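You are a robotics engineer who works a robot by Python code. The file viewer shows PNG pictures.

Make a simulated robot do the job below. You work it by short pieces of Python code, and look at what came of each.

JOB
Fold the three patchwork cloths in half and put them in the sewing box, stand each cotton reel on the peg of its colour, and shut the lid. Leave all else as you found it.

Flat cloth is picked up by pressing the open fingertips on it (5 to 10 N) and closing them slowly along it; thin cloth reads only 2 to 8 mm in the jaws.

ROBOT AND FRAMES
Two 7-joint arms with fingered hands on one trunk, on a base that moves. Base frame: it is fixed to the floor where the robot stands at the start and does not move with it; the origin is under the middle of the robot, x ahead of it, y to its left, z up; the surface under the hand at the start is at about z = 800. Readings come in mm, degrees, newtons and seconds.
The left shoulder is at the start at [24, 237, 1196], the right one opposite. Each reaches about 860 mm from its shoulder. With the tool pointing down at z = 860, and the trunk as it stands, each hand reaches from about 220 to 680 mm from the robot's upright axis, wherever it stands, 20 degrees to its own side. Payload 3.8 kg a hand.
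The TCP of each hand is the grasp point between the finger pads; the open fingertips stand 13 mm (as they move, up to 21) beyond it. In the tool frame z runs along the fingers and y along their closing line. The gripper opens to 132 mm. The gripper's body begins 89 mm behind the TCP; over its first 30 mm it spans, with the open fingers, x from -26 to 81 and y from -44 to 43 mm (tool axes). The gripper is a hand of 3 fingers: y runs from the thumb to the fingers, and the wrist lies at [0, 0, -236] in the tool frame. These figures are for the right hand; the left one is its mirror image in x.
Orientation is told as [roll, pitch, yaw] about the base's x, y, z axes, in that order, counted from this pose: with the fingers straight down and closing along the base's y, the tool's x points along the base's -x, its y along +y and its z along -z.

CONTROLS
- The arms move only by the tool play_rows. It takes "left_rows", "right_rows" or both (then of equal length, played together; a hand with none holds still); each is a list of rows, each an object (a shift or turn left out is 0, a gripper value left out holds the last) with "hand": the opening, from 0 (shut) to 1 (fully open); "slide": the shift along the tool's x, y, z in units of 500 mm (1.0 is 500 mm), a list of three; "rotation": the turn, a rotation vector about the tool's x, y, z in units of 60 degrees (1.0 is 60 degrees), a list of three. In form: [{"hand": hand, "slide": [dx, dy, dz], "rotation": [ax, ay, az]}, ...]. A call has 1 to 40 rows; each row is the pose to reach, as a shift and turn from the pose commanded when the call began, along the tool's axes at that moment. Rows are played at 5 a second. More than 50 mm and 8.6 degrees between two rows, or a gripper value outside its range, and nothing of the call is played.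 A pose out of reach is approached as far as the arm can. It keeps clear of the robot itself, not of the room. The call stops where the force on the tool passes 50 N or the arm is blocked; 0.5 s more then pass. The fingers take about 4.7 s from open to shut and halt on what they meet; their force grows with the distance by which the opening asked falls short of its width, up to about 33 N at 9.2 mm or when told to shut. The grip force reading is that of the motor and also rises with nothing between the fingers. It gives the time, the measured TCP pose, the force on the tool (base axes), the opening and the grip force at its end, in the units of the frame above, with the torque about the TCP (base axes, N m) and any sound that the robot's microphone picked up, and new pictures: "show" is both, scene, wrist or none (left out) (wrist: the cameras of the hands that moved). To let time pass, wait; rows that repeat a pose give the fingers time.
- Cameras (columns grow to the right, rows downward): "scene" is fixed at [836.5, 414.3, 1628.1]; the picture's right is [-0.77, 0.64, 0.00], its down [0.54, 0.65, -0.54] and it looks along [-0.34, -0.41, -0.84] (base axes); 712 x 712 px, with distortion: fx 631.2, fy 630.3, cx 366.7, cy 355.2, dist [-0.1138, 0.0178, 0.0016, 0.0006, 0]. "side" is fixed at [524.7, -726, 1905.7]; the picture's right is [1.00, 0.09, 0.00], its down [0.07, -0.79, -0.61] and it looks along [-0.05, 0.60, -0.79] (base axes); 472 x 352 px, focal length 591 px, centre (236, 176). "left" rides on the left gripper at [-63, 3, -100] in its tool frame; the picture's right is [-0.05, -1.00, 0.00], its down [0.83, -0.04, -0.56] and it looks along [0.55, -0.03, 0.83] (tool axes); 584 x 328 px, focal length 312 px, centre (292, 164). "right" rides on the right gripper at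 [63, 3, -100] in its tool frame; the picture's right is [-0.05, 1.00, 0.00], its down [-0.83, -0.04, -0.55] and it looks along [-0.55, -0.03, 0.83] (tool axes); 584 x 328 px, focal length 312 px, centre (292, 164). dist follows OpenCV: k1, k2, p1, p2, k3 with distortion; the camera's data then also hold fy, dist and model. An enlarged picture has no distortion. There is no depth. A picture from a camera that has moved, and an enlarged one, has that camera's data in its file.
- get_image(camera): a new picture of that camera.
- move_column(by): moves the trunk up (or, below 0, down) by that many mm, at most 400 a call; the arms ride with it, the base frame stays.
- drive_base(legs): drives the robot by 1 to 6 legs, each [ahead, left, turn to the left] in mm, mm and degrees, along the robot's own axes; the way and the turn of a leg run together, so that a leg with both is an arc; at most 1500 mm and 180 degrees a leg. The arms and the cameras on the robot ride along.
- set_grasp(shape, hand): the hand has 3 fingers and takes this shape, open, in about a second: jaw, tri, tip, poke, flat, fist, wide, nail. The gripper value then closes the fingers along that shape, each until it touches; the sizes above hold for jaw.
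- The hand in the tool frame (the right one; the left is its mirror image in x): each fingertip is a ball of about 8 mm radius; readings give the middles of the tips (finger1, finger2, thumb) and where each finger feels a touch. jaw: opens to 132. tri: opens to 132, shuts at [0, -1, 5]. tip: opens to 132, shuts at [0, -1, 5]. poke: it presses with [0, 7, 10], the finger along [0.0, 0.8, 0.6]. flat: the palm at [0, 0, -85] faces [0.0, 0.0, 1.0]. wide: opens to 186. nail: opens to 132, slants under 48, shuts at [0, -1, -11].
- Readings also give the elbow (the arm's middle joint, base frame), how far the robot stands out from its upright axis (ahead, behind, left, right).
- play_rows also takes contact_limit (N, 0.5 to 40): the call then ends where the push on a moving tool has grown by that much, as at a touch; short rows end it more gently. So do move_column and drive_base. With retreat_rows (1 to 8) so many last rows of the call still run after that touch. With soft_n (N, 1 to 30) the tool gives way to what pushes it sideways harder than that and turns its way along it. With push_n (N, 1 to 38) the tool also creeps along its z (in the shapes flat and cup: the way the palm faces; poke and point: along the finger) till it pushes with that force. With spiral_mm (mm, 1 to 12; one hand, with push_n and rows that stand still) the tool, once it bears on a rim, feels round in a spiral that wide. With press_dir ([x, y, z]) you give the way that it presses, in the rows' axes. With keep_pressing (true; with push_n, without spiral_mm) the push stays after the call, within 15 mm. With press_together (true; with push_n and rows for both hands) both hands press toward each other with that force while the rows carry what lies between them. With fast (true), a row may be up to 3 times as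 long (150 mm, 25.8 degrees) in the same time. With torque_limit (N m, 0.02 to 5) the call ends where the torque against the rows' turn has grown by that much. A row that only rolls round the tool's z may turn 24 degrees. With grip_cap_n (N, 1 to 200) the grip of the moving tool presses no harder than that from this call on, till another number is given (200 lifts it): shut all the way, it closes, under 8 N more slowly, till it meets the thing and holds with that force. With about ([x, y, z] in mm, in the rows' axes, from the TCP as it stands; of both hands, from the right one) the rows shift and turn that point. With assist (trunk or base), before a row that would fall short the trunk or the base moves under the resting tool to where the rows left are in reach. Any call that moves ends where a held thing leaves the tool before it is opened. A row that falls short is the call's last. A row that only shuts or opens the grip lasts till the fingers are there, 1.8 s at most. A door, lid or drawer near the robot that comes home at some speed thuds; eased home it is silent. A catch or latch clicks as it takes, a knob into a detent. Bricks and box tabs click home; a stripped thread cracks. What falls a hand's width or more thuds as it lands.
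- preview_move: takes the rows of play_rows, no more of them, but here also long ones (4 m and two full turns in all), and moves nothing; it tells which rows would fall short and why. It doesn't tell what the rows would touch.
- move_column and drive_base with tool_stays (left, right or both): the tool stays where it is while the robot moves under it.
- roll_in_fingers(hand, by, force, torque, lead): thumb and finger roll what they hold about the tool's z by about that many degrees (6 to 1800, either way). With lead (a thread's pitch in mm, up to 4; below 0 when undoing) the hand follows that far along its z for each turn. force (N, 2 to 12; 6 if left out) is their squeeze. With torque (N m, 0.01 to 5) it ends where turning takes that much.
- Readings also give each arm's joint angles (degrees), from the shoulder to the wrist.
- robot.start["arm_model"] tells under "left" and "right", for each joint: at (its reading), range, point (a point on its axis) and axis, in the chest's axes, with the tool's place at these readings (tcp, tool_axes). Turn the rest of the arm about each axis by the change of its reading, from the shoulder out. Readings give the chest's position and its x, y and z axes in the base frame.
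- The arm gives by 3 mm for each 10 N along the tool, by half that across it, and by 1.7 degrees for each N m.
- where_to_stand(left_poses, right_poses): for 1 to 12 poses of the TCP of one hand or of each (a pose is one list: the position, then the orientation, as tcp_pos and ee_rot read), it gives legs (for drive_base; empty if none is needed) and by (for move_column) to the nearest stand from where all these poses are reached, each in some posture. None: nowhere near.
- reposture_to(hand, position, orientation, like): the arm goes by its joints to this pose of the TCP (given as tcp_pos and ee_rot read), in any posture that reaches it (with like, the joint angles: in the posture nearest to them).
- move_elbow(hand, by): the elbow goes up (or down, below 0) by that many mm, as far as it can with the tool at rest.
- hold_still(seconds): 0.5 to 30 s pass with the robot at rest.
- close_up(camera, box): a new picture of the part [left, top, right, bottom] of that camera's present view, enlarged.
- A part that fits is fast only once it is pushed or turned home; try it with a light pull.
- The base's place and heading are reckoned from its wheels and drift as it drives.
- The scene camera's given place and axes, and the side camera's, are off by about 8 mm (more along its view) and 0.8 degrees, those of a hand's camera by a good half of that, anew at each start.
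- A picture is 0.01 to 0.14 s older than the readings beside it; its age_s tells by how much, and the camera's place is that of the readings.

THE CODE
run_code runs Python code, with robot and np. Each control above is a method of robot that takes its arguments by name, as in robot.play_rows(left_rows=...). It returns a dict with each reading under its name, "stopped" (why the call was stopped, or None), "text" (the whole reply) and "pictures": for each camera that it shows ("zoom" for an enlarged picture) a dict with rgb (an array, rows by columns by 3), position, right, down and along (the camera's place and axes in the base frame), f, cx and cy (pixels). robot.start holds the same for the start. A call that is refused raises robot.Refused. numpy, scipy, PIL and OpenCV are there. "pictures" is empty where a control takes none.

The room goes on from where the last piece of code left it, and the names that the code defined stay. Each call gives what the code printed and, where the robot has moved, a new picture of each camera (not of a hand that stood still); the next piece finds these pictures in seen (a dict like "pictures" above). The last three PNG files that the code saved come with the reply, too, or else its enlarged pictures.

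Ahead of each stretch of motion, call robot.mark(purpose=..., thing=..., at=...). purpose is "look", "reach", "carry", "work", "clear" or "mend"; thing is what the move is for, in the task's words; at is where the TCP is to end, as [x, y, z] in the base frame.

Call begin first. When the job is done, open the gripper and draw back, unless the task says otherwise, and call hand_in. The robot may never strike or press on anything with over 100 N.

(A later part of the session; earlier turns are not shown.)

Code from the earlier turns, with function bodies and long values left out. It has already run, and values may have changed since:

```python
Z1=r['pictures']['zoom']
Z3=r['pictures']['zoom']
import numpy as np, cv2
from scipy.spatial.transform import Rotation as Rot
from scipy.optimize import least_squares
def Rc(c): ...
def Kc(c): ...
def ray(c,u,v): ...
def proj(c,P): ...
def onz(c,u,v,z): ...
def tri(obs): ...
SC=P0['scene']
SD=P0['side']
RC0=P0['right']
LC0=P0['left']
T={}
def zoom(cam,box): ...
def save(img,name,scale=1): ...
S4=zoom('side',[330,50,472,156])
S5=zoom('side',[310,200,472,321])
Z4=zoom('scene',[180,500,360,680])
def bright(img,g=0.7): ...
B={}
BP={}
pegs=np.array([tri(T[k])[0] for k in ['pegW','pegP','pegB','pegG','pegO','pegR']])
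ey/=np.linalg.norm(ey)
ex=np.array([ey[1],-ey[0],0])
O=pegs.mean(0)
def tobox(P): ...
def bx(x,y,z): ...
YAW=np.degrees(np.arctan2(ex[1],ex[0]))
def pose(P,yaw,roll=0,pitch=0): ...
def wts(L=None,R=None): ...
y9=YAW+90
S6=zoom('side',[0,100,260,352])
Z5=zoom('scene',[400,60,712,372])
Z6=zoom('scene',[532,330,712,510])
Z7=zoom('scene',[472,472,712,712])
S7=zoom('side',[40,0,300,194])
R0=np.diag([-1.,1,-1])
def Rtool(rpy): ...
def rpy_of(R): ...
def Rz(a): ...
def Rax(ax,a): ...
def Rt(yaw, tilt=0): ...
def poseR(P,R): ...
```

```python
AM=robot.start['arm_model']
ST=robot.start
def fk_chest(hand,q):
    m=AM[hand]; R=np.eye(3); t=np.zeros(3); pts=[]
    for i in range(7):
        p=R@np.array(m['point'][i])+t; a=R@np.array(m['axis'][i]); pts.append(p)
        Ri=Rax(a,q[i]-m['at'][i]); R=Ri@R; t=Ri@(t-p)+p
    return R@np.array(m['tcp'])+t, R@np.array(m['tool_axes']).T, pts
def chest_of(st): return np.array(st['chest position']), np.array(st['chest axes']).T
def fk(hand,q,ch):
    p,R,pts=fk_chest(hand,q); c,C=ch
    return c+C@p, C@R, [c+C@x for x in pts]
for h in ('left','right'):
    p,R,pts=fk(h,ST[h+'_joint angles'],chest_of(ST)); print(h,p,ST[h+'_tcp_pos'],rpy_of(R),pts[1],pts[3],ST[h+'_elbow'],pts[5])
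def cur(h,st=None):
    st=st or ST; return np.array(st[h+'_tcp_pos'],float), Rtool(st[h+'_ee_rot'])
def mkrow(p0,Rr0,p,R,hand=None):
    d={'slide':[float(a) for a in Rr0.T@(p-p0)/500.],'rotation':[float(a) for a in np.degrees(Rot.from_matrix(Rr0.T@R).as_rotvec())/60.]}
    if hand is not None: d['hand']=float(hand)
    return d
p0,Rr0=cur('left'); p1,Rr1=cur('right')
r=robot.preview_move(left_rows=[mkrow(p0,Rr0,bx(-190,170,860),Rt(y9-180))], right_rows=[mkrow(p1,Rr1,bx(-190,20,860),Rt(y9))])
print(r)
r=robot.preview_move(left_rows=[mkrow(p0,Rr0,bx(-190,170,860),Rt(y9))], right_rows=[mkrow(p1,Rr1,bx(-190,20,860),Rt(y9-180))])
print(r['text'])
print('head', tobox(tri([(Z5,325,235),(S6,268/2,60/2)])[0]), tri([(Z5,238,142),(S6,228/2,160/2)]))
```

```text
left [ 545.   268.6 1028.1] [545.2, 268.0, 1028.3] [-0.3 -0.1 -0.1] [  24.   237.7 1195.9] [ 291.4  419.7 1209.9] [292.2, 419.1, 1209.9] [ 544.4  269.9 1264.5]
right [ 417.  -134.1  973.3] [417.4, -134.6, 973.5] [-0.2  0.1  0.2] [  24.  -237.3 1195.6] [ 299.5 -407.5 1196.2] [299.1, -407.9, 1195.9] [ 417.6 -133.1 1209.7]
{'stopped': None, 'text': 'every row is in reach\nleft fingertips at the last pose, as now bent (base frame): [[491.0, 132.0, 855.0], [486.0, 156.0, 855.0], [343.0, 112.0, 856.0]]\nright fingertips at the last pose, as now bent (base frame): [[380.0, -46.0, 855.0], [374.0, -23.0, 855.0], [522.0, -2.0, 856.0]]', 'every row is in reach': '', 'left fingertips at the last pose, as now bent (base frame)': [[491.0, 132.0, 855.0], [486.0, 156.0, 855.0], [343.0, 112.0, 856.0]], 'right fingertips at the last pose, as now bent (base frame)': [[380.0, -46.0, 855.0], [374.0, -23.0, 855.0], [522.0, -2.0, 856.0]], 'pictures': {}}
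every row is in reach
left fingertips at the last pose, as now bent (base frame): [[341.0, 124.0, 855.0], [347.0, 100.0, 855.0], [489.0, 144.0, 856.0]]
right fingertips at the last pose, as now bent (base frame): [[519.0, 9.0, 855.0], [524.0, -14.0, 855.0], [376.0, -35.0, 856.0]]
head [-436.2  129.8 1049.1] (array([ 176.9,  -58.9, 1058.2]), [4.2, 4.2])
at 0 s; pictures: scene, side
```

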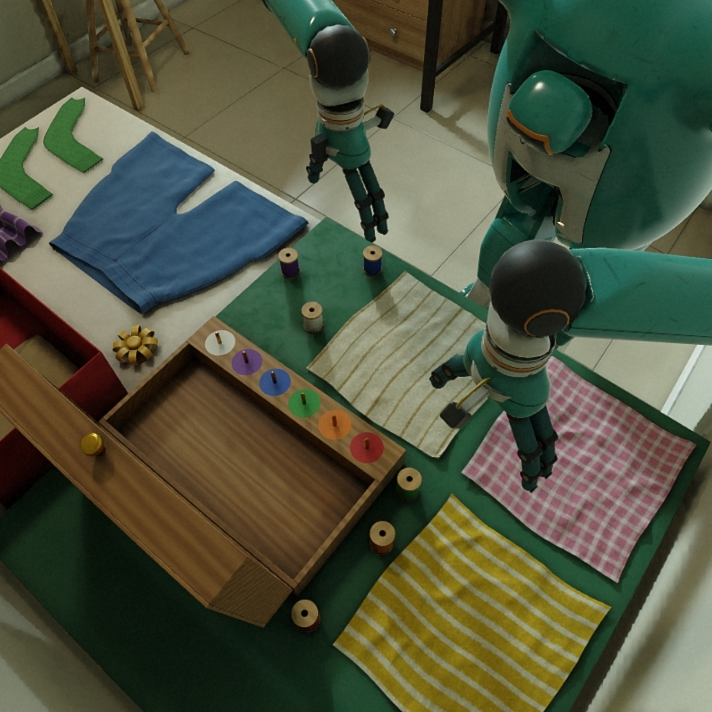

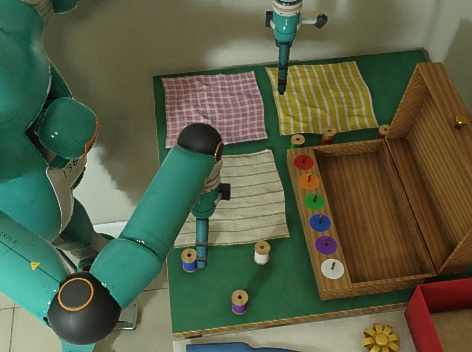

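```python
CH0=chest_of(ST)
def chest_at(xb,yb,hd,dz=0,bow=0):
    # robot axis at box (xb,yb), heading relative to box
    Rb=Rz(YAW+hd); c=bx(xb,yb,0)+Rb@np.array([-17+bow,0,1183.3+dz])
    return c, Rb@CH0[1]
def ik(hand,P,R,ch,q0,elbow_w=0,elbow_t=None):
    lo,hi=np.array(AM[hand]['range']).T
    def f(q):
        p,Rr,pts=fk(hand,q,ch)
        e=[p-P, 200*Rot.from_matrix(Rr@R.T).as_rotvec(), 0.01*(q-q0)]
        if elbow_t is not None: e.append(elbow_w*(pts[3]-elbow_t))
        return np.concatenate(e)
    s=least_squares(f,np.clip(q0,lo+3.1,hi-3.1),bounds=(lo+3,hi-3),max_nfev=60)
    p,Rr,pts=fk(hand,s.x,ch)
    return s.x, np.linalg.norm(p-P), np.degrees(np.linalg.norm(Rot.from_matrix(Rr@R.T).as_rotvec())), pts
qL=np.array(ST['left_joint angles']); qR=np.array(ST['right_joint angles'])
def show(tag,ch,PL,PR,tl=0,yl=y9-180,yr=y9):
    for h,P,yy,q in (('left',PL,yl,qL),('right',PR,yr,qR)):
        if P is None: continue
        q0=q.copy(); 
        if h=='left': q0[6]+= yy-YAW
        else: q0[6]-= yy-YAW
        s,e,a,pts=ik(h,P,Rt(yy,tl),ch,q0); print(tag,h,s,round(e,1),round(a,1),'elbow',tobox(pts[3]))
show('cream here',CH0,bx(-190,170,815),bx(-190,20,815))
show('cream',chest_at(-600,20,0),bx(-190,170,815),bx(-190,20,815))
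show('box',chest_at(-470,0,0,-50),bx(170,75,920),bx(170,-75,920),25)
show('box',chest_at(-470,0,0,-50),bx(55,75,830),bx(55,-75,830),10)
show('pink',chest_at(-620,90,15),bx(-190,458,815),bx(-190,318,815))
show('yellow',chest_at(-455,120,20,-100,40),bx(97,458,815),bx(97,318,815))
for nm,L,Rr in [('yellow',[poseR(bx(97,458,815),Rt(y9-180))],[poseR(bx(97,318,815),Rt(y9))]),('pink',[poseR(bx(-190,458,815),Rt(y9-180))],[poseR(bx(-190,318,815),Rt(y9))])]:
    print(nm,wts(L,Rr))
```

```text
cream here left [  63.2   44.3  -65.   102.8 -111.2   87.5  -98.9] 0.0 0.0 elbow [-263.1  459.1 1075.2]
cream here right [  78.2   28.3  -77.6   84.3   76.2  -80.2 -120.5] 0.0 0.0 elbow [-363.  -216.9 1108.8]
cream left [  62.6   48.6  -65.9  105.9 -110.3   85.7 -111.9] 0.0 0.0 elbow [-326.4  434.2 1083.8]
cream right [  76.9   27.2  -77.5   91.6   73.6  -82.2 -100. ] 0.0 0.0 elbow [-268.9 -264.2 1100.1]
box left [  86.5   33.   -65.1   70.8 -117.2   78.9 -124.5] 0.0 0.0 elbow [-128.   298.7 1120. ]
box right [  91.    34.7  -73.6   70.9   69.   -74.1 -122.3] 0.0 0.0 elbow [-126.9 -299.7 1143.8]
box left [  77.8   36.1  -67.8   86.  -110.9   84.1 -115.4] 0.0 0.0 elbow [-142.3  329.7 1076.8]
box right [  81.8   37.5  -74.    86.    73.3  -79.8 -113.9] 0.0 0.0 elbow [-138.2 -329.9 1098. ]
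pink left [  66.4   51.6  -65.9   82.  -102.7   80.1 -152. ] 0.0 0.0 elbow [-461.5  569.6 1109.1]
pink right [  85.2    3.2  -76.7   50.9   78.5  -79.7 -100.5] 0.0 0.0 elbow [-271.8   36.6 1110.4]
yellow left [  85.2   31.   -65.7   53.2  -98.5   89.5 -161.8] 0.0 0.0 elbow [-194.8  523.2 1058.6]
yellow right [  90.2   20.6  -71.5   57.1   84.7  -87.7 -106.1] 0.0 0.0 elbow [ -13.7   40.7 1066.3]
yellow legs: [[150.0, 75.0, 0.0], [0.0, 0.0, 30.0]]
by: -100.0
pink legs: [[75.0, 75.0, 0.0]]
by: -100.0
at 0 s; pictures: scene, side
```

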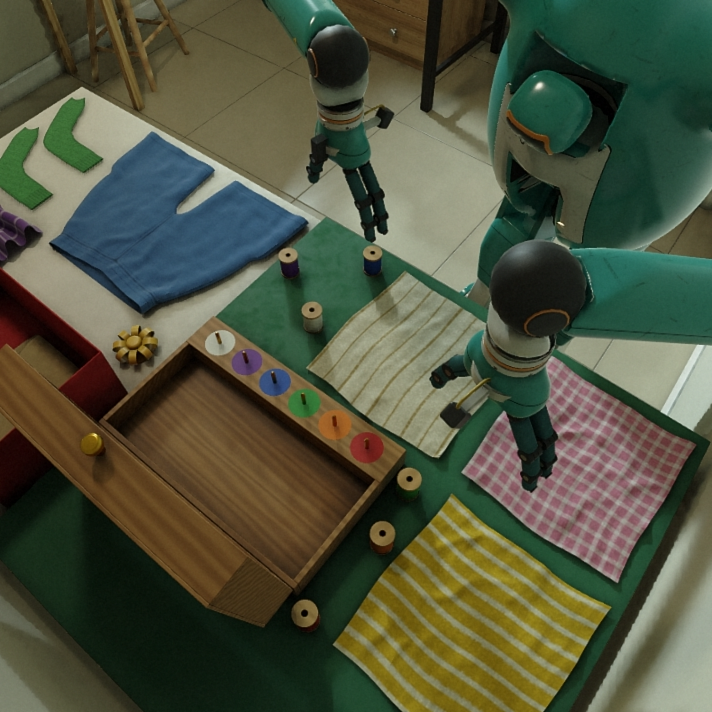

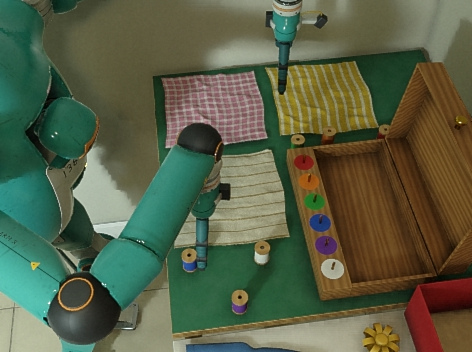

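```python
def ortho(c,xr,yr,z,s=1.5,grid=50,g=0.75):
    # picture: up = +box x, left = +box y
    xs=np.arange(xr[1],xr[0],-1/s); ys=np.arange(yr[1],yr[0],-1/s)
    X,Y=np.meshgrid(xs,ys,indexing='ij')
    P=np.array([O[0],O[1],0])+X[...,None]*ex+Y[...,None]*ey+np.array([0,0,z])
    uv=proj(c,P.reshape(-1,3)).reshape(X.shape+(2,)).astype(np.float32)
    im=bright(cv2.remap(c['rgb'],uv[...,0],uv[...,1],cv2.INTER_CUBIC),g).copy()
    if grid:
        ov=im.copy()
        for x in range(int(np.ceil(xr[0]/grid))*grid,int(xr[1])+1,grid):
            v=int(round((xr[1]-x)*s)); cv2.line(ov,(0,v),(im.shape[1],v),(0,255,255),1); cv2.putText(im,str(x),(2,v-2),0,0.4,(255,255,255),1);cv2.putText(ov,str(x),(2,v-2),0,0.4,(255,255,255),1)
        for y in range(int(np.ceil(yr[0]/grid))*grid,int(yr[1])+1,grid):
            u=int(round((yr[1]-y)*s)); cv2.line(ov,(u,0),(u,im.shape[0]),(0,255,255),1); cv2.putText(im,str(y),(u+2,12),0,0.4,(255,255,255),1);cv2.putText(ov,str(y),(u+2,12),0,0.4,(255,255,255),1)
        im=cv2.addWeighted(im,0.6,ov,0.4,0)
    return im
save(ortho(SC,(-350,260),(-100,560),796),'a.png'); save(ortho(SD,(-350,260),(-100,560),796),'b.png'); save(ortho(LC0,(-350,50),(-100,560),796),'c.png')
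```

```text
at 0 s; pictures: a.png, b.png, c.png
```

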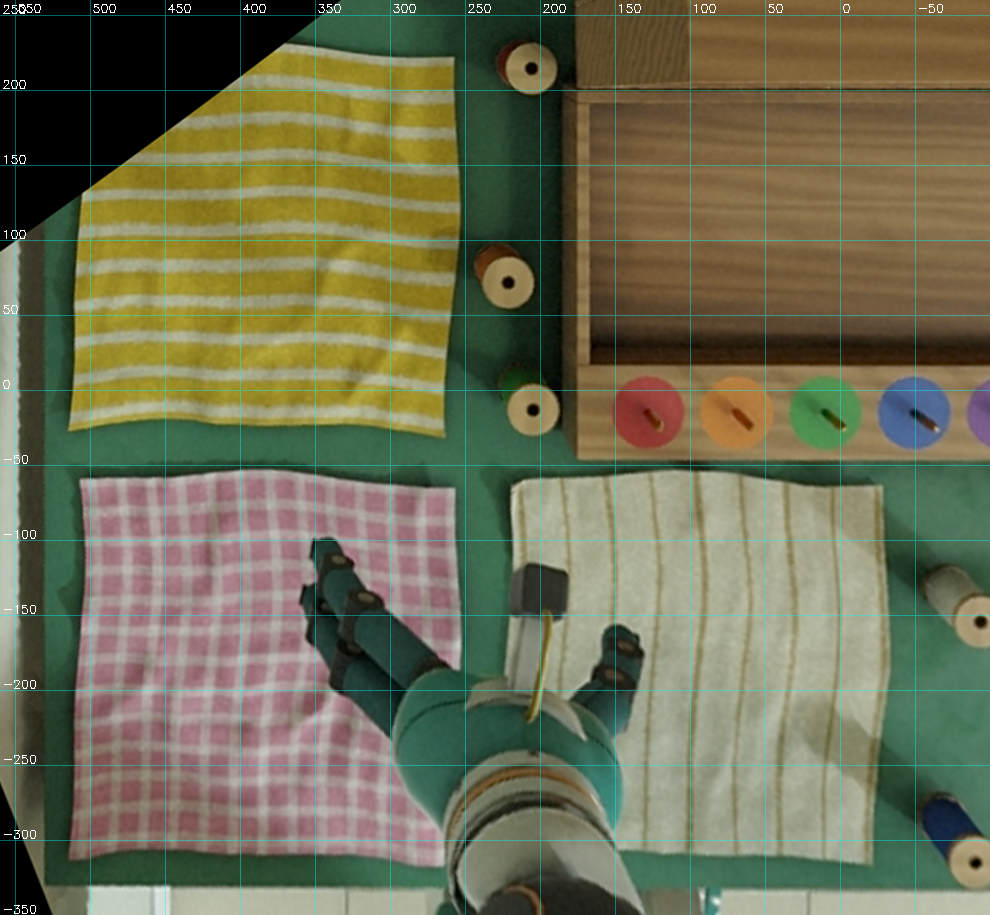

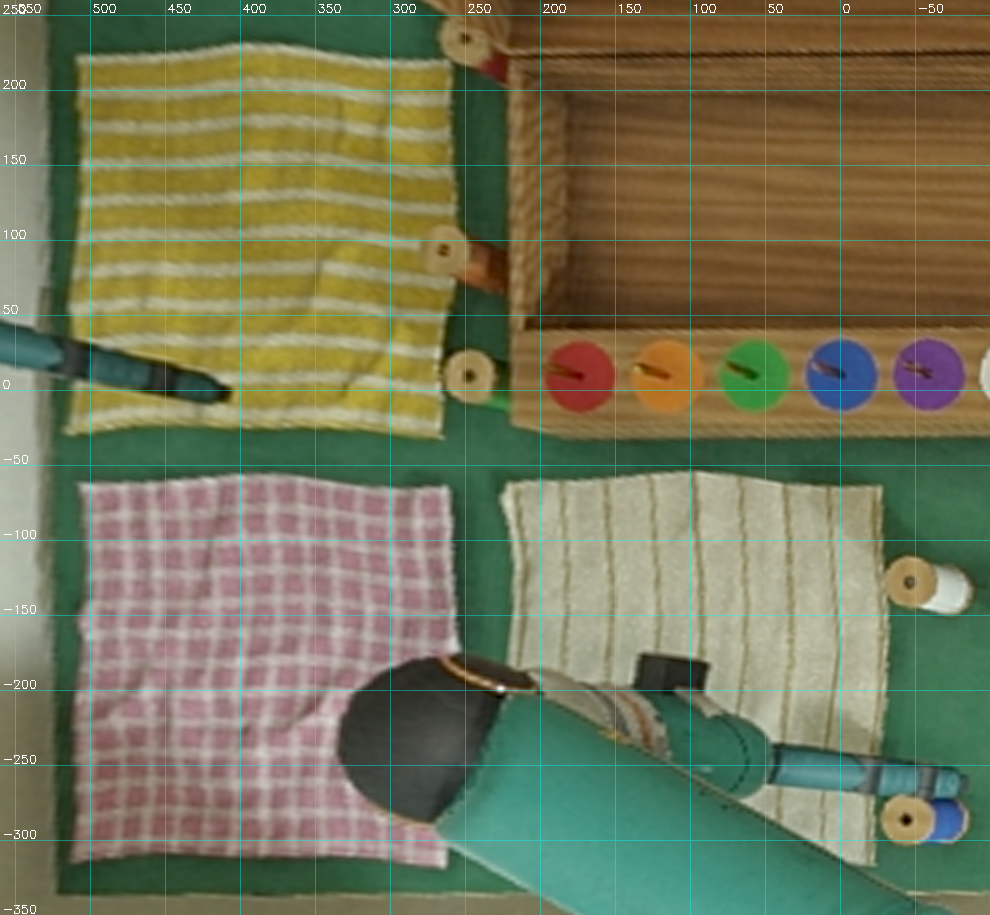

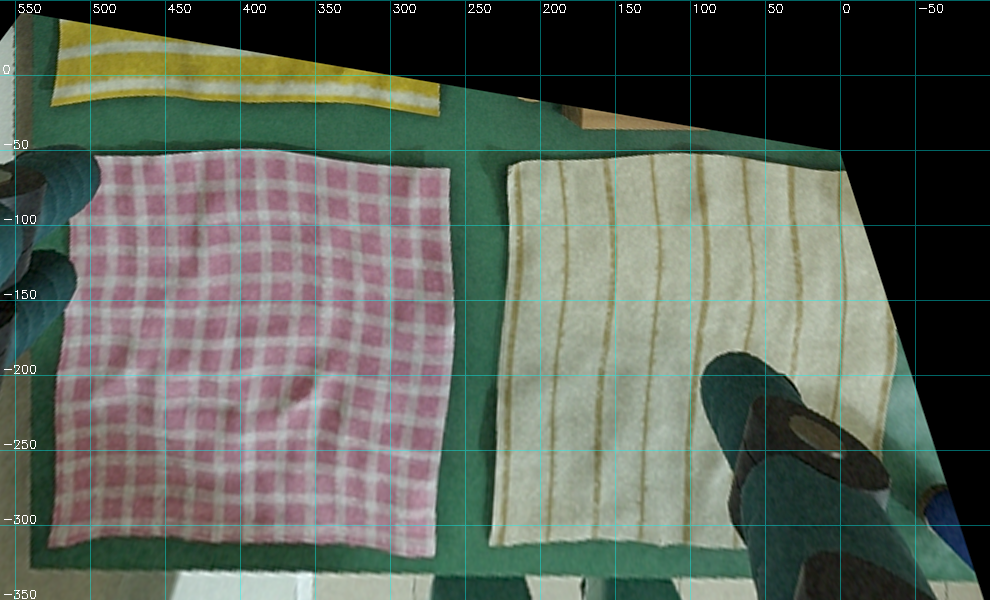

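```python
def emu(stand,P,R):
    # pose as it would be relative to the robot at 'stand', expressed at the robot's present stand
    xb,yb,hd=stand; x,y,th=ST['robot x, y, heading']
    Rb=Rz(YAW+hd); rel=Rb.T@(P-bx(xb,yb,0)); 
    return np.array([x,y,0])+Rz(th)@rel, Rz(th)@Rb.T@R
def prev(stand,Ls,Rs):
    kw={}
    for h,lst in (('left',Ls),('right',Rs)):
        if lst:
            p0,Rr0=cur(h); kw[h+'_rows']=[mkrow(p0,Rr0,*emu(stand,P,R)) for P,R in lst]
    t=robot.preview_move(**kw)['text']
    return '\n'.join(l for l in t.split('\n') if 'fingertips' not in l)
def pair(x,yc,z,t=0,s=72): return (bx(x,yc+s,z),Rt(y9,t)),(bx(x,yc-s,z),Rt(y9,t))
for stand in [(-490,20,0),(-510,20,0),(-530,20,0)]:
    seq=[pair(-186,98,880),pair(-186,98,812),pair(-186,98,990),pair(100,0,990,20),pair(185,0,915,25),pair(70,0,830,15)]
    print(stand,prev(stand,[s[0] for s in seq],[s[1] for s in seq]))
    ch=chest_at(*stand)
    show(' cream',ch,bx(-186,170,812),bx(-186,26,812),yl=y9)
    show(' lifted',ch,bx(-186,170,990),bx(-186,26,990),yl=y9)
    show(' far',ch,bx(185,72,915),bx(185,-72,915),25,yl=y9)
    show(' near',ch,bx(70,72,825),bx(70,-72,825),15,yl=y9)
for stand in [(-560,20,25),(-520,0,30),(-490,20,30),(-490,20,20)]:
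    ch=chest_at(*stand); show('pink'+str(stand),ch,bx(-186,458,812),bx(-186,314,812),yl=y9)
for stand in [(-460,100,22),(-460,130,22),(-460,70,20)]:
    ch=chest_at(*stand); show('yel'+str(stand),ch,bx(100,458,812),bx(100,314,812),yl=y9)
```

```text
(-490, 20, 0) every row is in reach
 cream left [  54.3   52.4  -65.9  127.4 -117.2   90.1   82.8] 0.0 0.0 elbow [-249.7  462.  1061.4]
 cream right [ 72.4  27.  -79.2 111.4  67.  -87.1 -81.5] 0.0 0.0 elbow [-168.9 -271.3 1075. ]
 lifted left [ 78.9  61.5 -57.7 134.6 -85.2  95.7  89.7] 0.0 0.0 elbow [-217.1  465.8 1194.6]
 lifted right [ 92.7  33.3 -67.5 118.1  92.7 -94.1 -76.4] 0.0 0.0 elbow [-145.  -269.3 1203.7]
 far left [  86.6   22.6  -69.1   51.6 -117.1   69.7   49.2] 0.0 0.0 elbow [-144.4  262.7 1150.1]
 far right [  87.7   29.8  -75.9   57.3   69.1  -66.2 -130. ] 0.0 0.0 elbow [-145.1 -259.3 1165.3]
 near left [  74.4   28.1  -69.1   74.8 -120.4   76.9   62.3] 0.0 0.0 elbow [-163.1  313.6 1092.3]
 near right [  77.7   35.6  -77.2   79.2   66.   -70.8 -116.7] 0.0 0.0 elbow [-163.  -307.3 1120.4]
(-510, 20, 0) every row is in reach
 cream left [  55.9   52.   -65.8  123.7 -115.7   89.    80.1] 0.0 0.0 elbow [-263.6  458.3 1066.4]
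 cream right [ 73.3  27.3 -78.9 107.9  68.2 -85.9 -84.9] 0.0 0.0 elbow [-186.7 -271.2 1080.5]
 lifted left [ 78.8  60.8 -57.8 130.6 -86.   96.1  86.2] 0.0 0.0 elbow [-234.9  463.1 1192.5]
 lifted right [ 92.4  33.6 -67.4 114.5  92.3 -94.3 -80.3] 0.0 0.0 elbow [-165.3 -271.3 1203. ]
 far left [  88.8   18.2  -69.9   40.  -113.9   66.7   42.9] 0.0 0.0 elbow [-164.5  234.9 1154.9]
 far right [  88.9   25.7  -76.    47.3   71.7  -64.4 -136.1] 0.0 0.0 elbow [-162.9 -235.2 1164.8]
 near left [  76.    26.2  -69.6   68.2 -118.7   74.9   58.5] 0.0 0.0 elbow [-179.4  300.3 1097.2]
 near right [  78.7   33.4  -77.3   72.9   67.7  -69.6 -120.7] 0.0 0.0 elbow [-179.2 -294.3 1121.4]
(-530, 20, 0) every row is in reach
 cream left [  57.4   51.4  -65.8  119.7 -114.4   88.    77.3] 0.0 0.0 elbow [-277.5  453.9 1070.8]
 cream right [ 74.2  27.4 -78.5 104.3  69.5 -84.9 -88.3] 0.0 0.0 elbow [-204.7 -270.1 1085.5]
 lifted left [ 78.8  60.  -57.9 126.5 -86.7  96.6  82.9] 0.0 0.0 elbow [-252.   459.5 1190.6]
 lifted right [ 92.3  33.7 -67.5 110.8  92.  -94.4 -84.2] 0.0 0.0 elbow [-185.4 -272.  1202.6]
 far left [  92.5    8.9  -70.6   18.  -107.5   62.3   30.4] 0.0 0.0 elbow [-192.5  178.9 1161.2]
 far right [  90.4   19.7  -75.7   33.3   75.1  -62.4 -144.5] 0.0 0.0 elbow [-182.9 -200.  1163.7]
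 near left [  77.7   23.7  -70.    60.9 -116.8   72.9   54.3] 0.0 0.0 elbow [-196.2  284.3 1102. ]
 near right [  79.7   30.9  -77.2   65.9   69.6  -68.4 -125.2] 0.0 0.0 elbow [-195.6 -279.1 1122. ]
pink(-560, 20, 25) left [  67.8   49.2  -66.8   77.5 -102.3   79.6   16.3] 0.0 0.0 elbow [-474.   511.9 1108.3]
pink(-560, 20, 25) right [ 84.1   4.4 -76.6  55.   77.2 -80.1 -87.8] 0.0 0.0 elbow [-203.5   21.2 1106. ]
pink(-520, 0, 30) left [  67.9   49.1  -67.3   79.3 -102.5   79.6   13.3] 0.0 0.0 elbow [-476.4  497.1 1108.3]
pink(-520, 0, 30) right [ 82.8   6.6 -76.5  61.8  75.7 -81.1 -78.5] 0.0 0.0 elbow [-155.8   21.4 1101.8]
pink(-490, 20, 30) left [  65.5   53.2  -67.3   89.9 -103.8   79.6   19.5] 0.0 0.0 elbow [-470.4  528.3 1108.9]
pink(-490, 20, 30) right [ 80.8   9.3 -76.7  72.7  73.4 -82.8 -70.8] 0.0 0.0 elbow [-116.    27.  1094.2]
pink(-490, 20, 20) left [  58.2   67.5  -65.3  100.5 -102.4   75.7   25.7] 0.0 0.0 elbow [-457.   556.4 1128.1]
pink(-490, 20, 20) right [ 85.4  -2.8 -78.9  60.4  76.2 -80.7 -79.7] 0.0 0.0 elbow [-161.9   21.2 1103.7]
yel(-460, 100, 22) left [ 85.9  10.8 -83.3  10.9 -83.7  71.2  -5.7] 14.3 4.6 elbow [-217.2  392.9 1120.8]
yel(-460, 100, 22) right [  87.9    0.2  -77.6   10.9   88.8  -74.7 -130.6] 5.0 1.6 elbow [-119.2  106.1 1120.4]
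yel(-460, 130, 22) left [ 86.5   8.2 -83.2  10.9 -84.3  71.9  -3. ] 12.0 3.9 elbow [-214.6  408.5 1120.8]
yel(-460, 130, 22) right [  84.3   10.4  -73.9   29.3   82.7  -77.6 -123. ] 0.0 0.0 elbow [ -82.5   87.  1116. ]
yel(-460, 70, 20) left [ 83.9  14.9 -73.8  10.9 -92.3  72.3  -8.2] 13.6 4.4 elbow [-212.4  379.  1120.4]
yel(-460, 70, 20) right [  89.4   -3.2  -83.    10.9   93.4  -70.4 -128.8] 17.5 5.6 elbow [-133.1   79.3 1121.6]
at 0 s; pictures: scene, side
```

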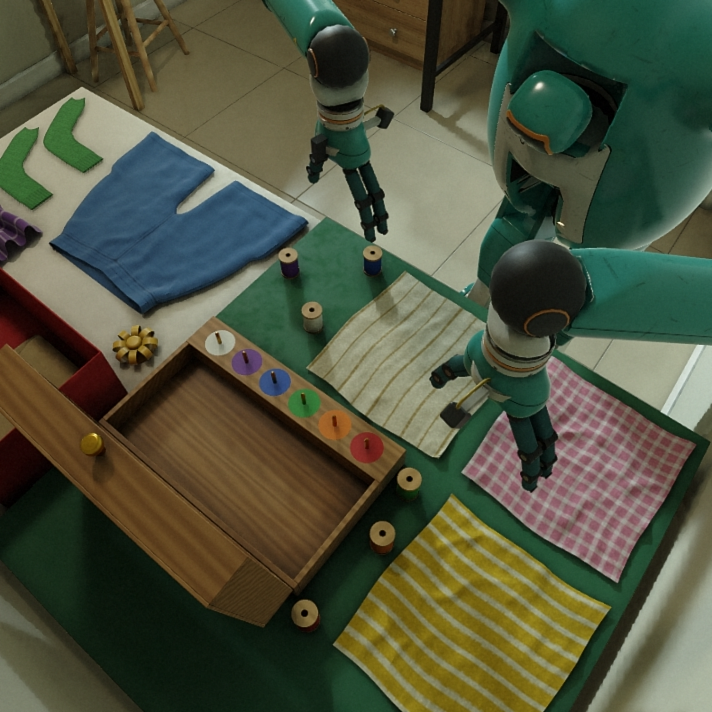

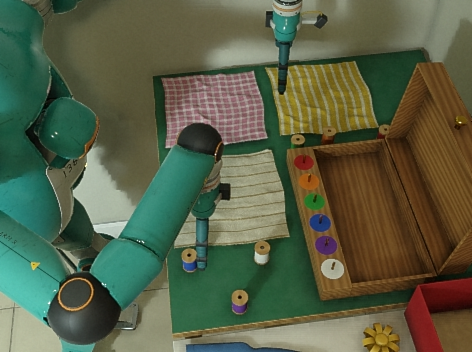

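```python
def leg_to(xb,yb,hd):
    x,y,th=ST['robot x, y, heading']; Pt=W2O(bx(xb,yb,0)); dth=YAW+hd+CAL['yaw']-th
    d=Rz(-(th+dth/2))@(Pt-np.array([x,y,0])); k=1/np.sinc(np.radians(dth)/2/np.pi)
    return [float(d[0]*k),float(d[1]*k),float(dth)]
CAL={'yaw':0.,'t':np.zeros(3)}   # world -> told frame
def W2O(P): return Rz(CAL['yaw'])@np.array(P,float)+CAL['t']
def O2W(P): return Rz(-CAL['yaw'])@(np.array(P,float)-CAL['t'])
def upd(r,quiet=False):
    global ST
    ST=r
    if not quiet: rep()
    return r
def rep():
    r=ST; print('t',r['time'],'stopped',r['stopped'],'base',r['robot x, y, heading'],'chest',r['chest position'])
    for h in ('left','right'):
        print(' ',h,'tcp',tobox(O2W(r[h+'_tcp_pos'])),'rot',r[h+'_ee_rot'],'F',r[h+'_contact_force'],'w',r[h+'_gripper_width'],'g',r[h+'_grasp_force'],'elb',tobox(O2W(r[h+'_elbow'])))
    for l in r['text'].split('\n'):
        if any(k in l for k in ('sound','touch','short','heard','thud','click')): print('  >>',l)
lg=leg_to(-505,-10,0); print(lg)
robot.mark(purpose='reach',thing='cream patchwork cloth',at=[float(a) for a in bx(-186,98,812)])
r=upd(robot.drive_base(legs=[lg])); print(r['text'])
```

```text
[135.55979078014337, -134.67388408556633, 12.305681805906731]
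t 6.0 stopped stopped in leg 1: the robot was blocked (the scanner: something stands in the base's way); the commanded pose is now the measured one base [109.6, -92.6, 8.6] chest [92.0, -94.5, 1183.4]
  left tcp [  25.4  251.6 1028.1] rot [-0.3, -0.2, 8.4] F [0.2, 0.0, 0.0] w 131.9 g 0.1 elb [-217.5  420.5 1210. ]
  right tcp [-130.4 -140.8  973.7] rot [-0.2, 0.1, 8.7] F [0.0, 0.0, -0.1] w 131.9 g 0.0 elb [-267.8 -405.7 1195.9]
time: 6.0
left_tcp_pos: [608.8, 254.4, 1028.1]
left_ee_rot: [-0.3, -0.2, 8.4]
left_contact_force: [0.2, 0.0, 0.0]
left_wrist_torque: [0.0, 0.04, 0.0]
left_gripper_width: 131.9
left_grasp_force: 0.1
left_shape: jaw
left_fingertips: [[-12.3, 74.3, 4.9], [12.2, 74.0, 5.1], [-0.4, -74.7, 4.7]]
left_joint angles: [84.5, 57.1, -58.2, 75.8, -91.0, 100.4, -53.7]
left_elbow: [334.9, 366.2, 1210.0]
right_tcp_pos: [542.4, -162.5, 973.7]
right_ee_rot: [-0.2, 0.1, 8.7]
right_contact_force: [0.0, 0.0, -0.1]
right_wrist_torque: [0.0, -0.01, 0.0]
right_gripper_width: 131.9
right_grasp_force: 0.0
right_shape: jaw
right_fingertips: [[11.9, 73.7, 5.2], [-11.6, 74.6, 5.0], [-0.1, -74.7, 4.1]]
right_joint angles: [83.7, 54.2, -65.7, 109.3, 90.8, -92.8, -17.8]
right_elbow: [466.1, -451.0, 1195.9]
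trunk travel left (down, up): [-482.0, 0.0]
robot x, y, heading: [109.6, -92.6, 8.6]
stands out: [630.0, 280.0, 490.0, 470.0]
chest position: [92.0, -94.5, 1183.4]
chest axes: [[0.9816, 0.148, -0.121], [-0.1491, 0.9888, 0.0], [0.1196, 0.018, 0.9927]]
stops so far: 1
stopped in leg 1: the robot was blocked (the scanner: something stands in the base's way); the commanded pose is now the measured one
at 6 s; pictures: scene, right, left, side
```

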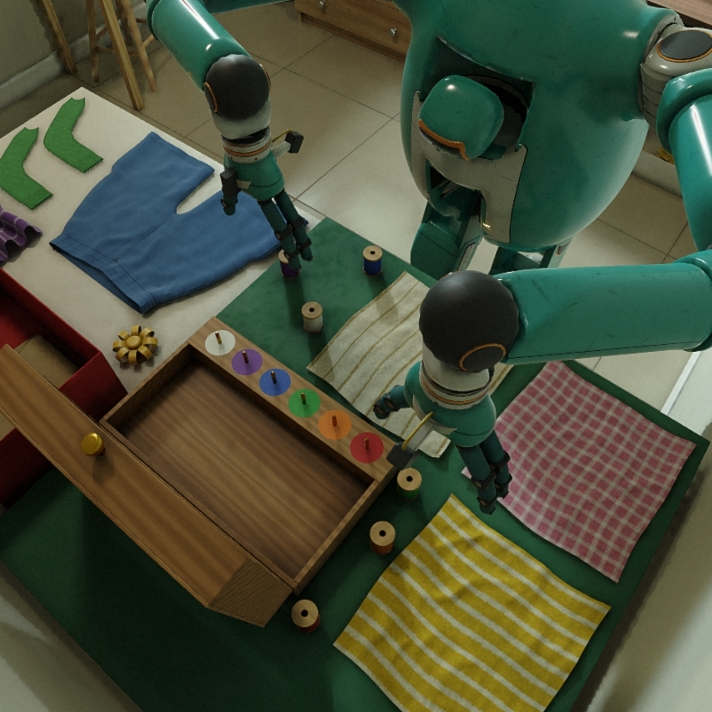

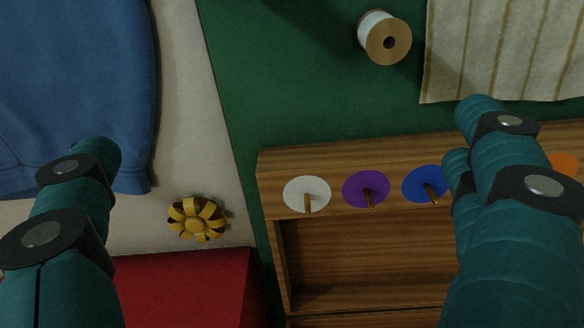

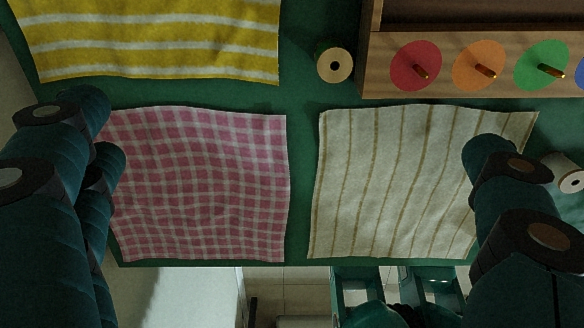

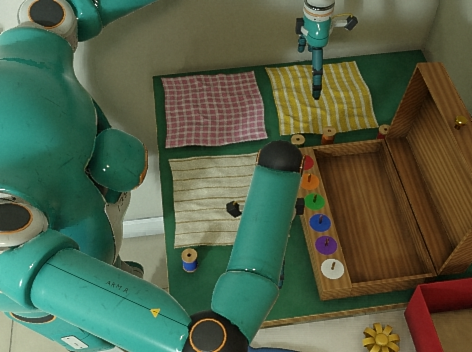

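```python
LM={k:tri(T[k])[0] for k in T}
Rn,Ln=seen['right'],seen['left']
for k,c,u,v in [('pegW',Rn,307,194),('pegP',Rn,366,189),('white',Rn,389,42.5),('cream_FR',Rn,420,103),('pegR',Ln,416,65),('pegO',Ln,478,65),('pegG',Ln,541,65),('green',Ln,335,65),('white',Ln,575,182),('pink_FR',Ln,286,115)]:
    print(k, tobox(onz(c,u,v,LM[k][2]))-tobox(LM[k]))
print('start')
for k,c,u,v in [('pegW',RC0,302,274),('pegP',RC0,350,266),('white',RC0,341.5,173.5),('cream_FR',RC0,385,192),('pink_FR',LC0,314,59)]:
    print(k, tobox(onz(c,u,v,LM[k][2]))-tobox(LM[k]))
def prevW(Ls,Rs):
    kw={}
    for h,lst in (('left',Ls),('right',Rs)):
        if lst:
            p0,Rr0=cur(h); kw[h+'_rows']=[mkrow(p0,Rr0,W2O(P),Rz(CAL['yaw'])@R) for P,R in lst]
    t=robot.preview_move(**kw)['text']
    return '\n'.join(l for l in t.split('\n') if 'fingertips' not in l)
for tf,tn in [(25,15),(35,15),(45,15)]:
    seq=[pair(-186,98,880),pair(-186,98,812),pair(-186,98,990),pair(100,0,990,tf),pair(185,0,915,tf),pair(125,0,860,(tf+tn)/2),pair(70,0,830,tn)]
    print(tf,prevW([s[0] for s in seq],[s[1] for s in seq]))
ch=chest_of(ST)
show(' cream',ch,bx(-186,170,812),bx(-186,26,812),yl=y9)
show(' far',ch,bx(185,72,915),bx(185,-72,915),35,yl=y9)
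show(' near',ch,bx(70,72,825),bx(70,-72,825),15,yl=y9)
```

```text
pegW [-1.  -2.1  0. ]
pegP [-0.4 -1.6  0. ]
white [-0.9 -0.2  0. ]
cream_FR [-0.1 -0.3  0. ]
pegR [ 3.4 -3.3  0. ]
pegO [ 2.  -4.3  0. ]
pegG [ 0.8 -7.   0. ]
green [ 3.9 -0.5  0. ]
white [-5.1 -7.1  0. ]
pink_FR [0.8 0.9 0. ]
start
pegW [-1.6 -1.6  0. ]
pegP [-0.8 -0.6  0. ]
white [-0.1 -0.1  0. ]
cream_FR [ 0.5 -0.3  0. ]
pink_FR [1.7 1.1 0. ]
25 right hand would fall short: row 5 (row 5: the arm is stretched; short by 15.0 mm and 0.0 degrees; another posture of the arm reaches the last pose; with assist the robot looks for a place from which the rows are in reach)
35 every row is in reach
45 every row is in reach
 cream left [  55.5   55.1  -64.6  121.4 -114.2   87.    79.2] 0.0 0.0 elbow [-267.9  456.3 1075.9]
 cream right [ 76.1  23.8 -79.1  99.6  70.5 -84.1 -92.8] 0.0 0.0 elbow [-228.3 -267.2 1088.7]
 far left [  83.8   26.1  -69.7   52.1 -126.5   61.8   54.3] 0.0 0.0 elbow [-177.5  264.2 1140.3]
 far right [  89.8   18.5  -79.    40.    66.3  -53.4 -135.2] 0.0 0.0 elbow [-208.2 -216.1 1156.5]
 near left [  75.9   28.5  -69.    64.1 -117.2   73.5   56.3] 0.0 0.0 elbow [-188.5  291.6 1101.2]
 near right [  82.    23.4  -77.7   55.9   71.7  -67.1 -131.6] 0.0 0.0 elbow [-217.1 -255.7 1121.5]
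at 6 s; pictures: scene, side
```

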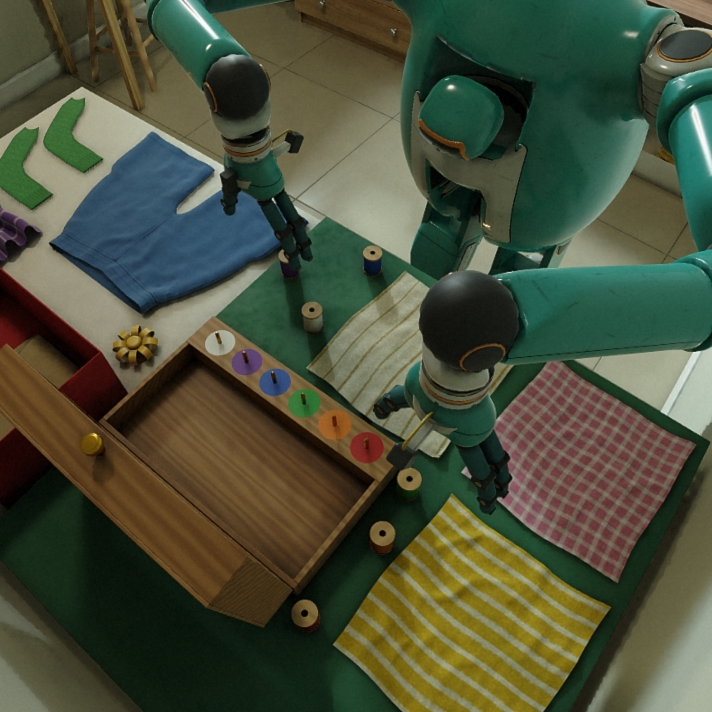

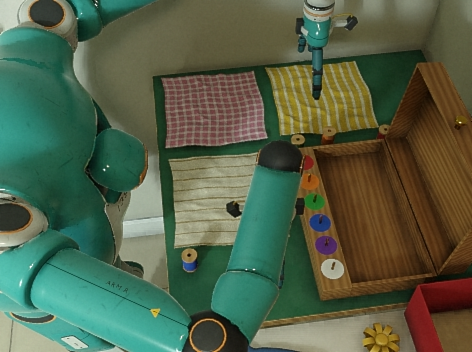

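```python
from scipy.interpolate import PchipInterpolator
from scipy.spatial.transform import RotationSpline
CMD={}   # last commanded pose (told frame) per hand
def base_pose(h):
    p,R=cur(h)
    if h in CMD and CMD[h] is not None and np.linalg.norm(CMD[h][0]-p)<8: return CMD[h]
    return p,R
HOFF={'left':np.zeros(3),'right':np.zeros(3)}   # told minus true, world axes
def plan(paths,step=40,astep=7.5,nmin=2,ease=True):
    # paths: {hand:[(P,R),...]} world poses, same count for both
    S={}; n=len(next(iter(paths.values())))
    for h,l in paths.items():
        p0,Rr0=base_pose(h)
        S[h]=([p0]+[W2O(np.array(P)+HOFF[h]) for P,R in l],[Rr0]+[Rz(CAL['yaw'])@R for P,R in l])
    seg=[max(max(np.linalg.norm(S[h][0][i+1]-S[h][0][i])/step,np.degrees(Rot.from_matrix(S[h][1][i].T@S[h][1][i+1]).magnitude())/astep,0.05) for h in S) for i in range(n)]
    tk=np.concatenate([[0],np.cumsum(seg)])
    F={}
    for h in S:
        rv=[Rot.from_matrix(R@S[h][1][0].T).as_rotvec() for R in S[h][1]]
        F[h]=(PchipInterpolator(tk,np.array(S[h][0])),PchipInterpolator(tk,np.array(rv)))
    N=max(nmin,int(np.ceil(tk[-1]))+(2 if ease and tk[-1]>2 else 0))
    while True:
        w=np.ones(N)
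        if ease and N>=5: w[0]=0.4; w[1]=0.8; w[-1]=0.35; w[-2]=0.75
        ts=np.cumsum(w)/w.sum()*tk[-1]
        out={h:[(F[h][0](t),Rot.from_rotvec(F[h][1](t)).as_matrix()@S[h][1][0]) for t in ts] for h in S}
        ok=True
        for h in S:
            l=[(S[h][0][0],S[h][1][0])]+out[h]
            for a,b in zip(l,l[1:]):
                if np.linalg.norm(a[0]-b[0])>48 or np.degrees(Rot.from_matrix(a[1].T@b[1]).magnitude())>8.3: ok=False
        if ok: return out
        N+=1
def go(paths,hand=None,step=40,astep=7.5,nmin=2,dry=False,ease=True,quiet=False,hold=0,**kw):
    out=plan(paths,step,astep,nmin,ease); rows={}
    for h,l in out.items():
        p0,Rr0=base_pose(h); l=l+[l[-1]]*hold
        hv=(hand or {}).get(h)
        rows[h+'_rows']=[mkrow(p0,Rr0,p,R,(hv(i/(len(l)-1)) if callable(hv) else hv)) for i,(p,R) in enumerate(l)]
    n=len(next(iter(rows.values())))
    t=robot.preview_move(**rows)['text']; t='\n'.join(x for x in t.split('\n') if 'fingertips' not in x)
    if dry or 'every row is in reach' not in t:
        print('PREVIEW',n,'rows:',t); return None
    r=robot.play_rows(**rows,**kw)
    for h in out: CMD[h]=out[h][-1] if (not r['stopped'] and 'push_n' not in kw and 'soft_n' not in kw) else None
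    if not quiet: print(n,'rows')
    return upd(r,quiet)
def both(seq): return {'left':[s[0] for s in seq],'right':[s[1] for s in seq]}
def mark(p,t,P): robot.mark(purpose=p,thing=t,at=[float(a) for a in W2O(P)])
mark('reach','cream patchwork cloth',bx(-186,98,815))
r=go(both([pair(-186,98,880),pair(-186,98,835)]),hand={'left':0.36,'right':0.36},nmin=19)
print(ST['left_fingertips'],ST['right_fingertips'],ST['left_joint angles'],ST['right_joint angles'])
```

```text
24 rows
t 11.3 stopped None base [109.6, -92.6, 8.6] chest [92.2, -94.5, 1183.2]
  left tcp [-186.1  170.1  835.3] rot [0.0, 0.0, 102.5] F [0.3, 0.0, 0.1] w 47.6 g 0.1 elb [-256.9  458.7 1106. ]
  right tcp [-185.9   25.8  834.6] rot [0.0, 0.1, 102.6] F [0.2, 0.1, 0.4] w 47.9 g 0.0 elb [-220.7 -267.7 1113.1]
[[-11.6, 31.5, 4.9], [12.4, 30.6, 5.1], [0.1, -32.4, 4.9]] [[12.0, 31.8, 5.2], [-12.4, 31.7, 4.7], [-0.7, -32.9, 3.7]] [61.6, 57.8, -68.0, 123.5, -109.6, 85.2, 81.4] [80.3, 25.1, -80.1, 101.5, 74.5, -83.4, -91.2]
at 11 s; pictures: scene, right, left, side
```

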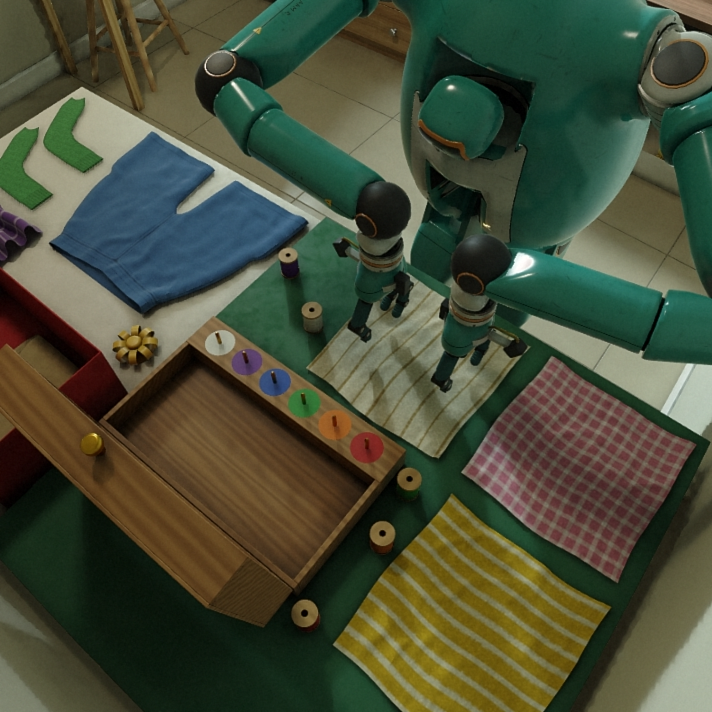

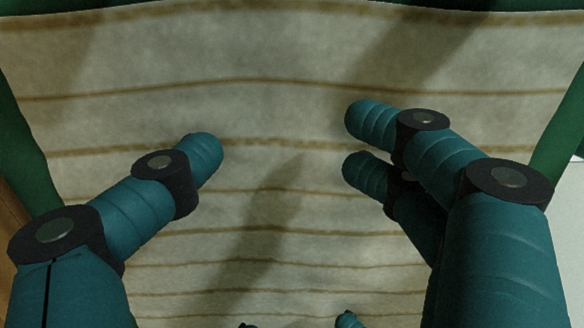

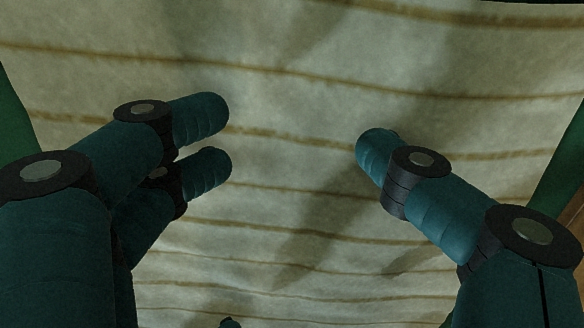

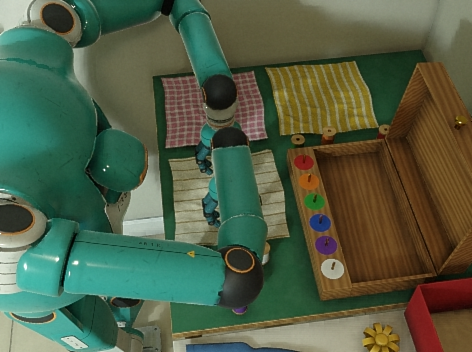

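```python
Rn,Ln=seen['right'],seen['left']
for nm,c,u,v in [('R far',Rn,20,112),('R far',Rn,45,152),('R near',Rn,535,155),('R near',Rn,565,95),('R side',Rn,292,2),('L near',Ln,28,125),('L near',Ln,5,75),('L far',Ln,545,150),('L far',Ln,578,100),('L side',Ln,560,3)]:
    print(nm,tobox(onz(c,u,v,797)))
def in_tool(h,c,u,v,xt):
    p,R=cur(h); o,d=ray(c,u,v); o=R.T@(o-p); d=R.T@d; return o+d*(xt-o[0])/d[0]
for nm,u,v,xt in [('thumb j1',160,160,10),('thumb j2',55,230,12),('f j1',424,117,22),('f j2',507,177,24),('f j2 out',555,185,24),('thumb j2 out',10,250,12),('ftip',366,120,12),('ttip',202,152,0)]:
    print(nm,in_tool('right',Rn,u,v,xt))
Z=zoom('scene',[320,230,540,450]); save(bright(Z['rgb']),'a.png'); Sx=zoom('side',[160,120,290,250]); save(bright(Sx['rgb']),'b.png',2)
```

```text
R far [-57.4  17.4 797. ]
R far [-58.4  39.8 797. ]
R near [-312.2   54.5  797. ]
R near [-313.6   21.9  797. ]
R side [-189.4  -22.8  797. ]
L near [-314.2  158.2  797. ]
L near [-314.1  183.1  797. ]
L far [-53.5 157.6 797. ]
L far [-51.8 185.1 797. ]
L side [-81.6 224.1 797. ]
thumb j1 [ 10.  -42.  -13.9]
thumb j2 [ 12.  -55.2 -46.7]
f j1 [ 22.   41.3 -15.4]
f j2 [ 24.   46.  -48.7]
f j2 out [ 24.   53.4 -51.9]
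thumb j2 out [ 12.  -61.8 -52.5]
ftip [12.  28.9  4.6]
ttip [  0.  -35.2   6.9]
at 11 s; pictures: a.png, b.png
```

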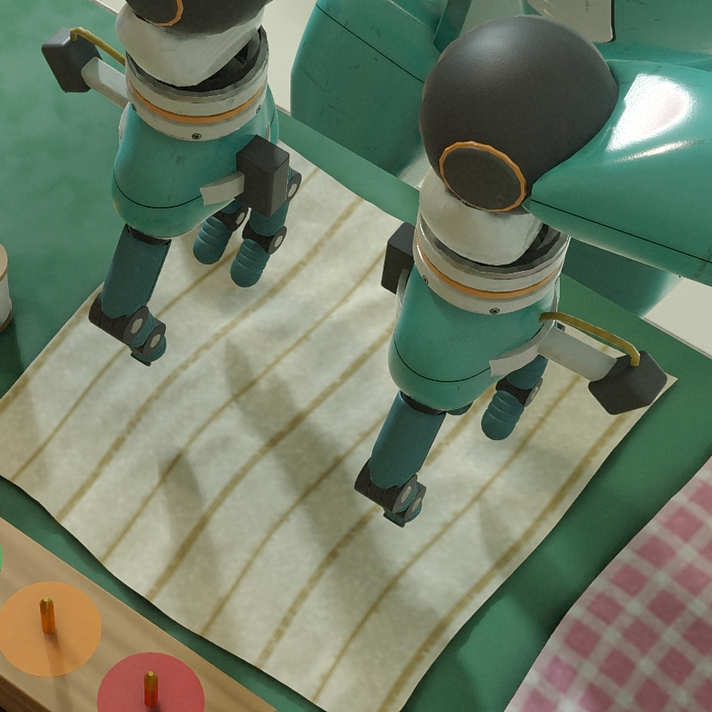

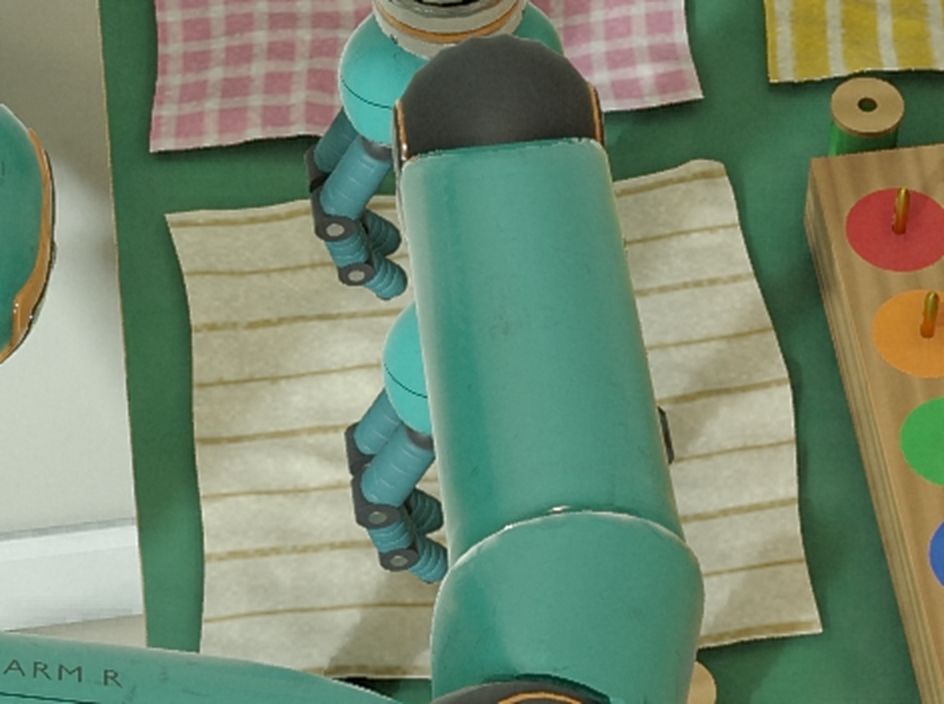

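```python
r=go(both([pair(-185,98,803)]),step=6,ease=False,contact_limit=2.5)
if r['stopped']:
    def pinch_rows(w0,n0=4,dw=4.5):
        ws=[w0]*n0+list(np.arange(w0-dw,12,-dw))+[0,0,0]
        return [{'hand':float(max(w,0)/132.)} for w in ws]
    mark('work','cream patchwork cloth',bx(-185,98,810))
    rows=pinch_rows(47.5)
    r=upd(robot.play_rows(left_rows=rows,right_rows=rows,push_n=7)); CMD.clear()
    print(r['text'])
```

```text
6 rows
t 13.0 stopped stopped in row 6 (left hand): the force on the tool changed by as much as was asked; the commanded pose now lies on the row's line, as far along as the tool got base [109.6, -92.6, 8.6] chest [92.1, -94.5, 1183.1]
  left tcp [-185.7  170.3  815.7] rot [0.1, 0.0, 102.4] F [0.4, 0.5, 1.4] w 47.6 g 0.1 elb [-259.8  456.4 1095. ]
  right tcp [-185.7   26.1  814.6] rot [0.0, 0.1, 102.6] F [0.1, -0.2, 0.1] w 47.9 g 0.0 elb [-223.2 -266.1 1102.1]
t 15.0 stopped stopped in row 6 (left hand): the held thing left the tool; the commanded pose is now the measured one base [109.7, -92.6, 8.6] chest [92.6, -94.5, 1183.3]
  left tcp [-183.9  169.8  815.4] rot [-0.1, 0.0, 102.5] F [2.6, 0.6, 5.1] w 36.9 g 0.0 elb [-259.8  456.4 1095. ]
  right tcp [-182.4   25.7  813.9] rot [0.0, 0.0, 102.6] F [2.2, 0.3, 3.4] w 37.3 g 0.0 elb [-223.2 -266.1 1102.1]
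time: 15.0
left_tcp_pos: [422.4, 128.9, 815.4]
left_ee_rot: [-0.1, 0.0, 102.5]
left_contact_force: [2.6, 0.6, 5.1]
left_mean force: [-0.65, 0.55, 5.47]
left_wrist_torque: [0.0, 0.08, -0.02]
left_gripper_width: 36.9
left_grasp_force: 0.0
left_shape: jaw
left_fingertips: [[-12.1, 26.6, 5.2], [11.6, 27.2, 4.8], [0.6, -28.2, 3.9]]
left_joint angles: [59.9, 56.7, -69.2, 121.5, -112.2, 83.7, 80.5]
left_elbow: [285.8, 392.0, 1095.0]
right_tcp_pos: [455.3, -11.4, 813.9]
right_ee_rot: [0.0, 0.0, 102.6]
right_contact_force: [2.2, 0.3, 3.4]
right_mean force: [-0.2, -0.73, 5.52]
right_wrist_torque: [-0.01, 0.06, 0.01]
right_gripper_width: 37.3
right_grasp_force: 0.0
right_shape: jaw
right_fingertips: [[12.2, 26.5, 5.6], [-12.7, 27.0, 5.4], [-0.5, -28.8, 4.3]]
right_joint angles: [78.7, 24.2, -81.4, 99.2, 72.6, -81.7, -92.5]
right_elbow: [479.2, -305.1, 1102.1]
left joints allow a turn about the tool's z of: [260.0, -110.0]
right joints allow a turn about the tool's z of: [280.0, -80.0]
trunk travel left (down, up): [-481.0, 0.0]
robot x, y, heading: [109.7, -92.6, 8.6]
stands out: [420.0, 280.0, 520.0, 330.0]
chest position: [92.6, -94.5, 1183.3]
chest axes: [[0.9814, 0.148, -0.1224], [-0.1491, 0.9888, 0.0001], [0.121, 0.0182, 0.9925]]
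stops so far: 1
stopped in row 6 (left hand): the held thing left the tool; the commanded pose is now the measured one
at 15 s; pictures: scene, right, left, side
```

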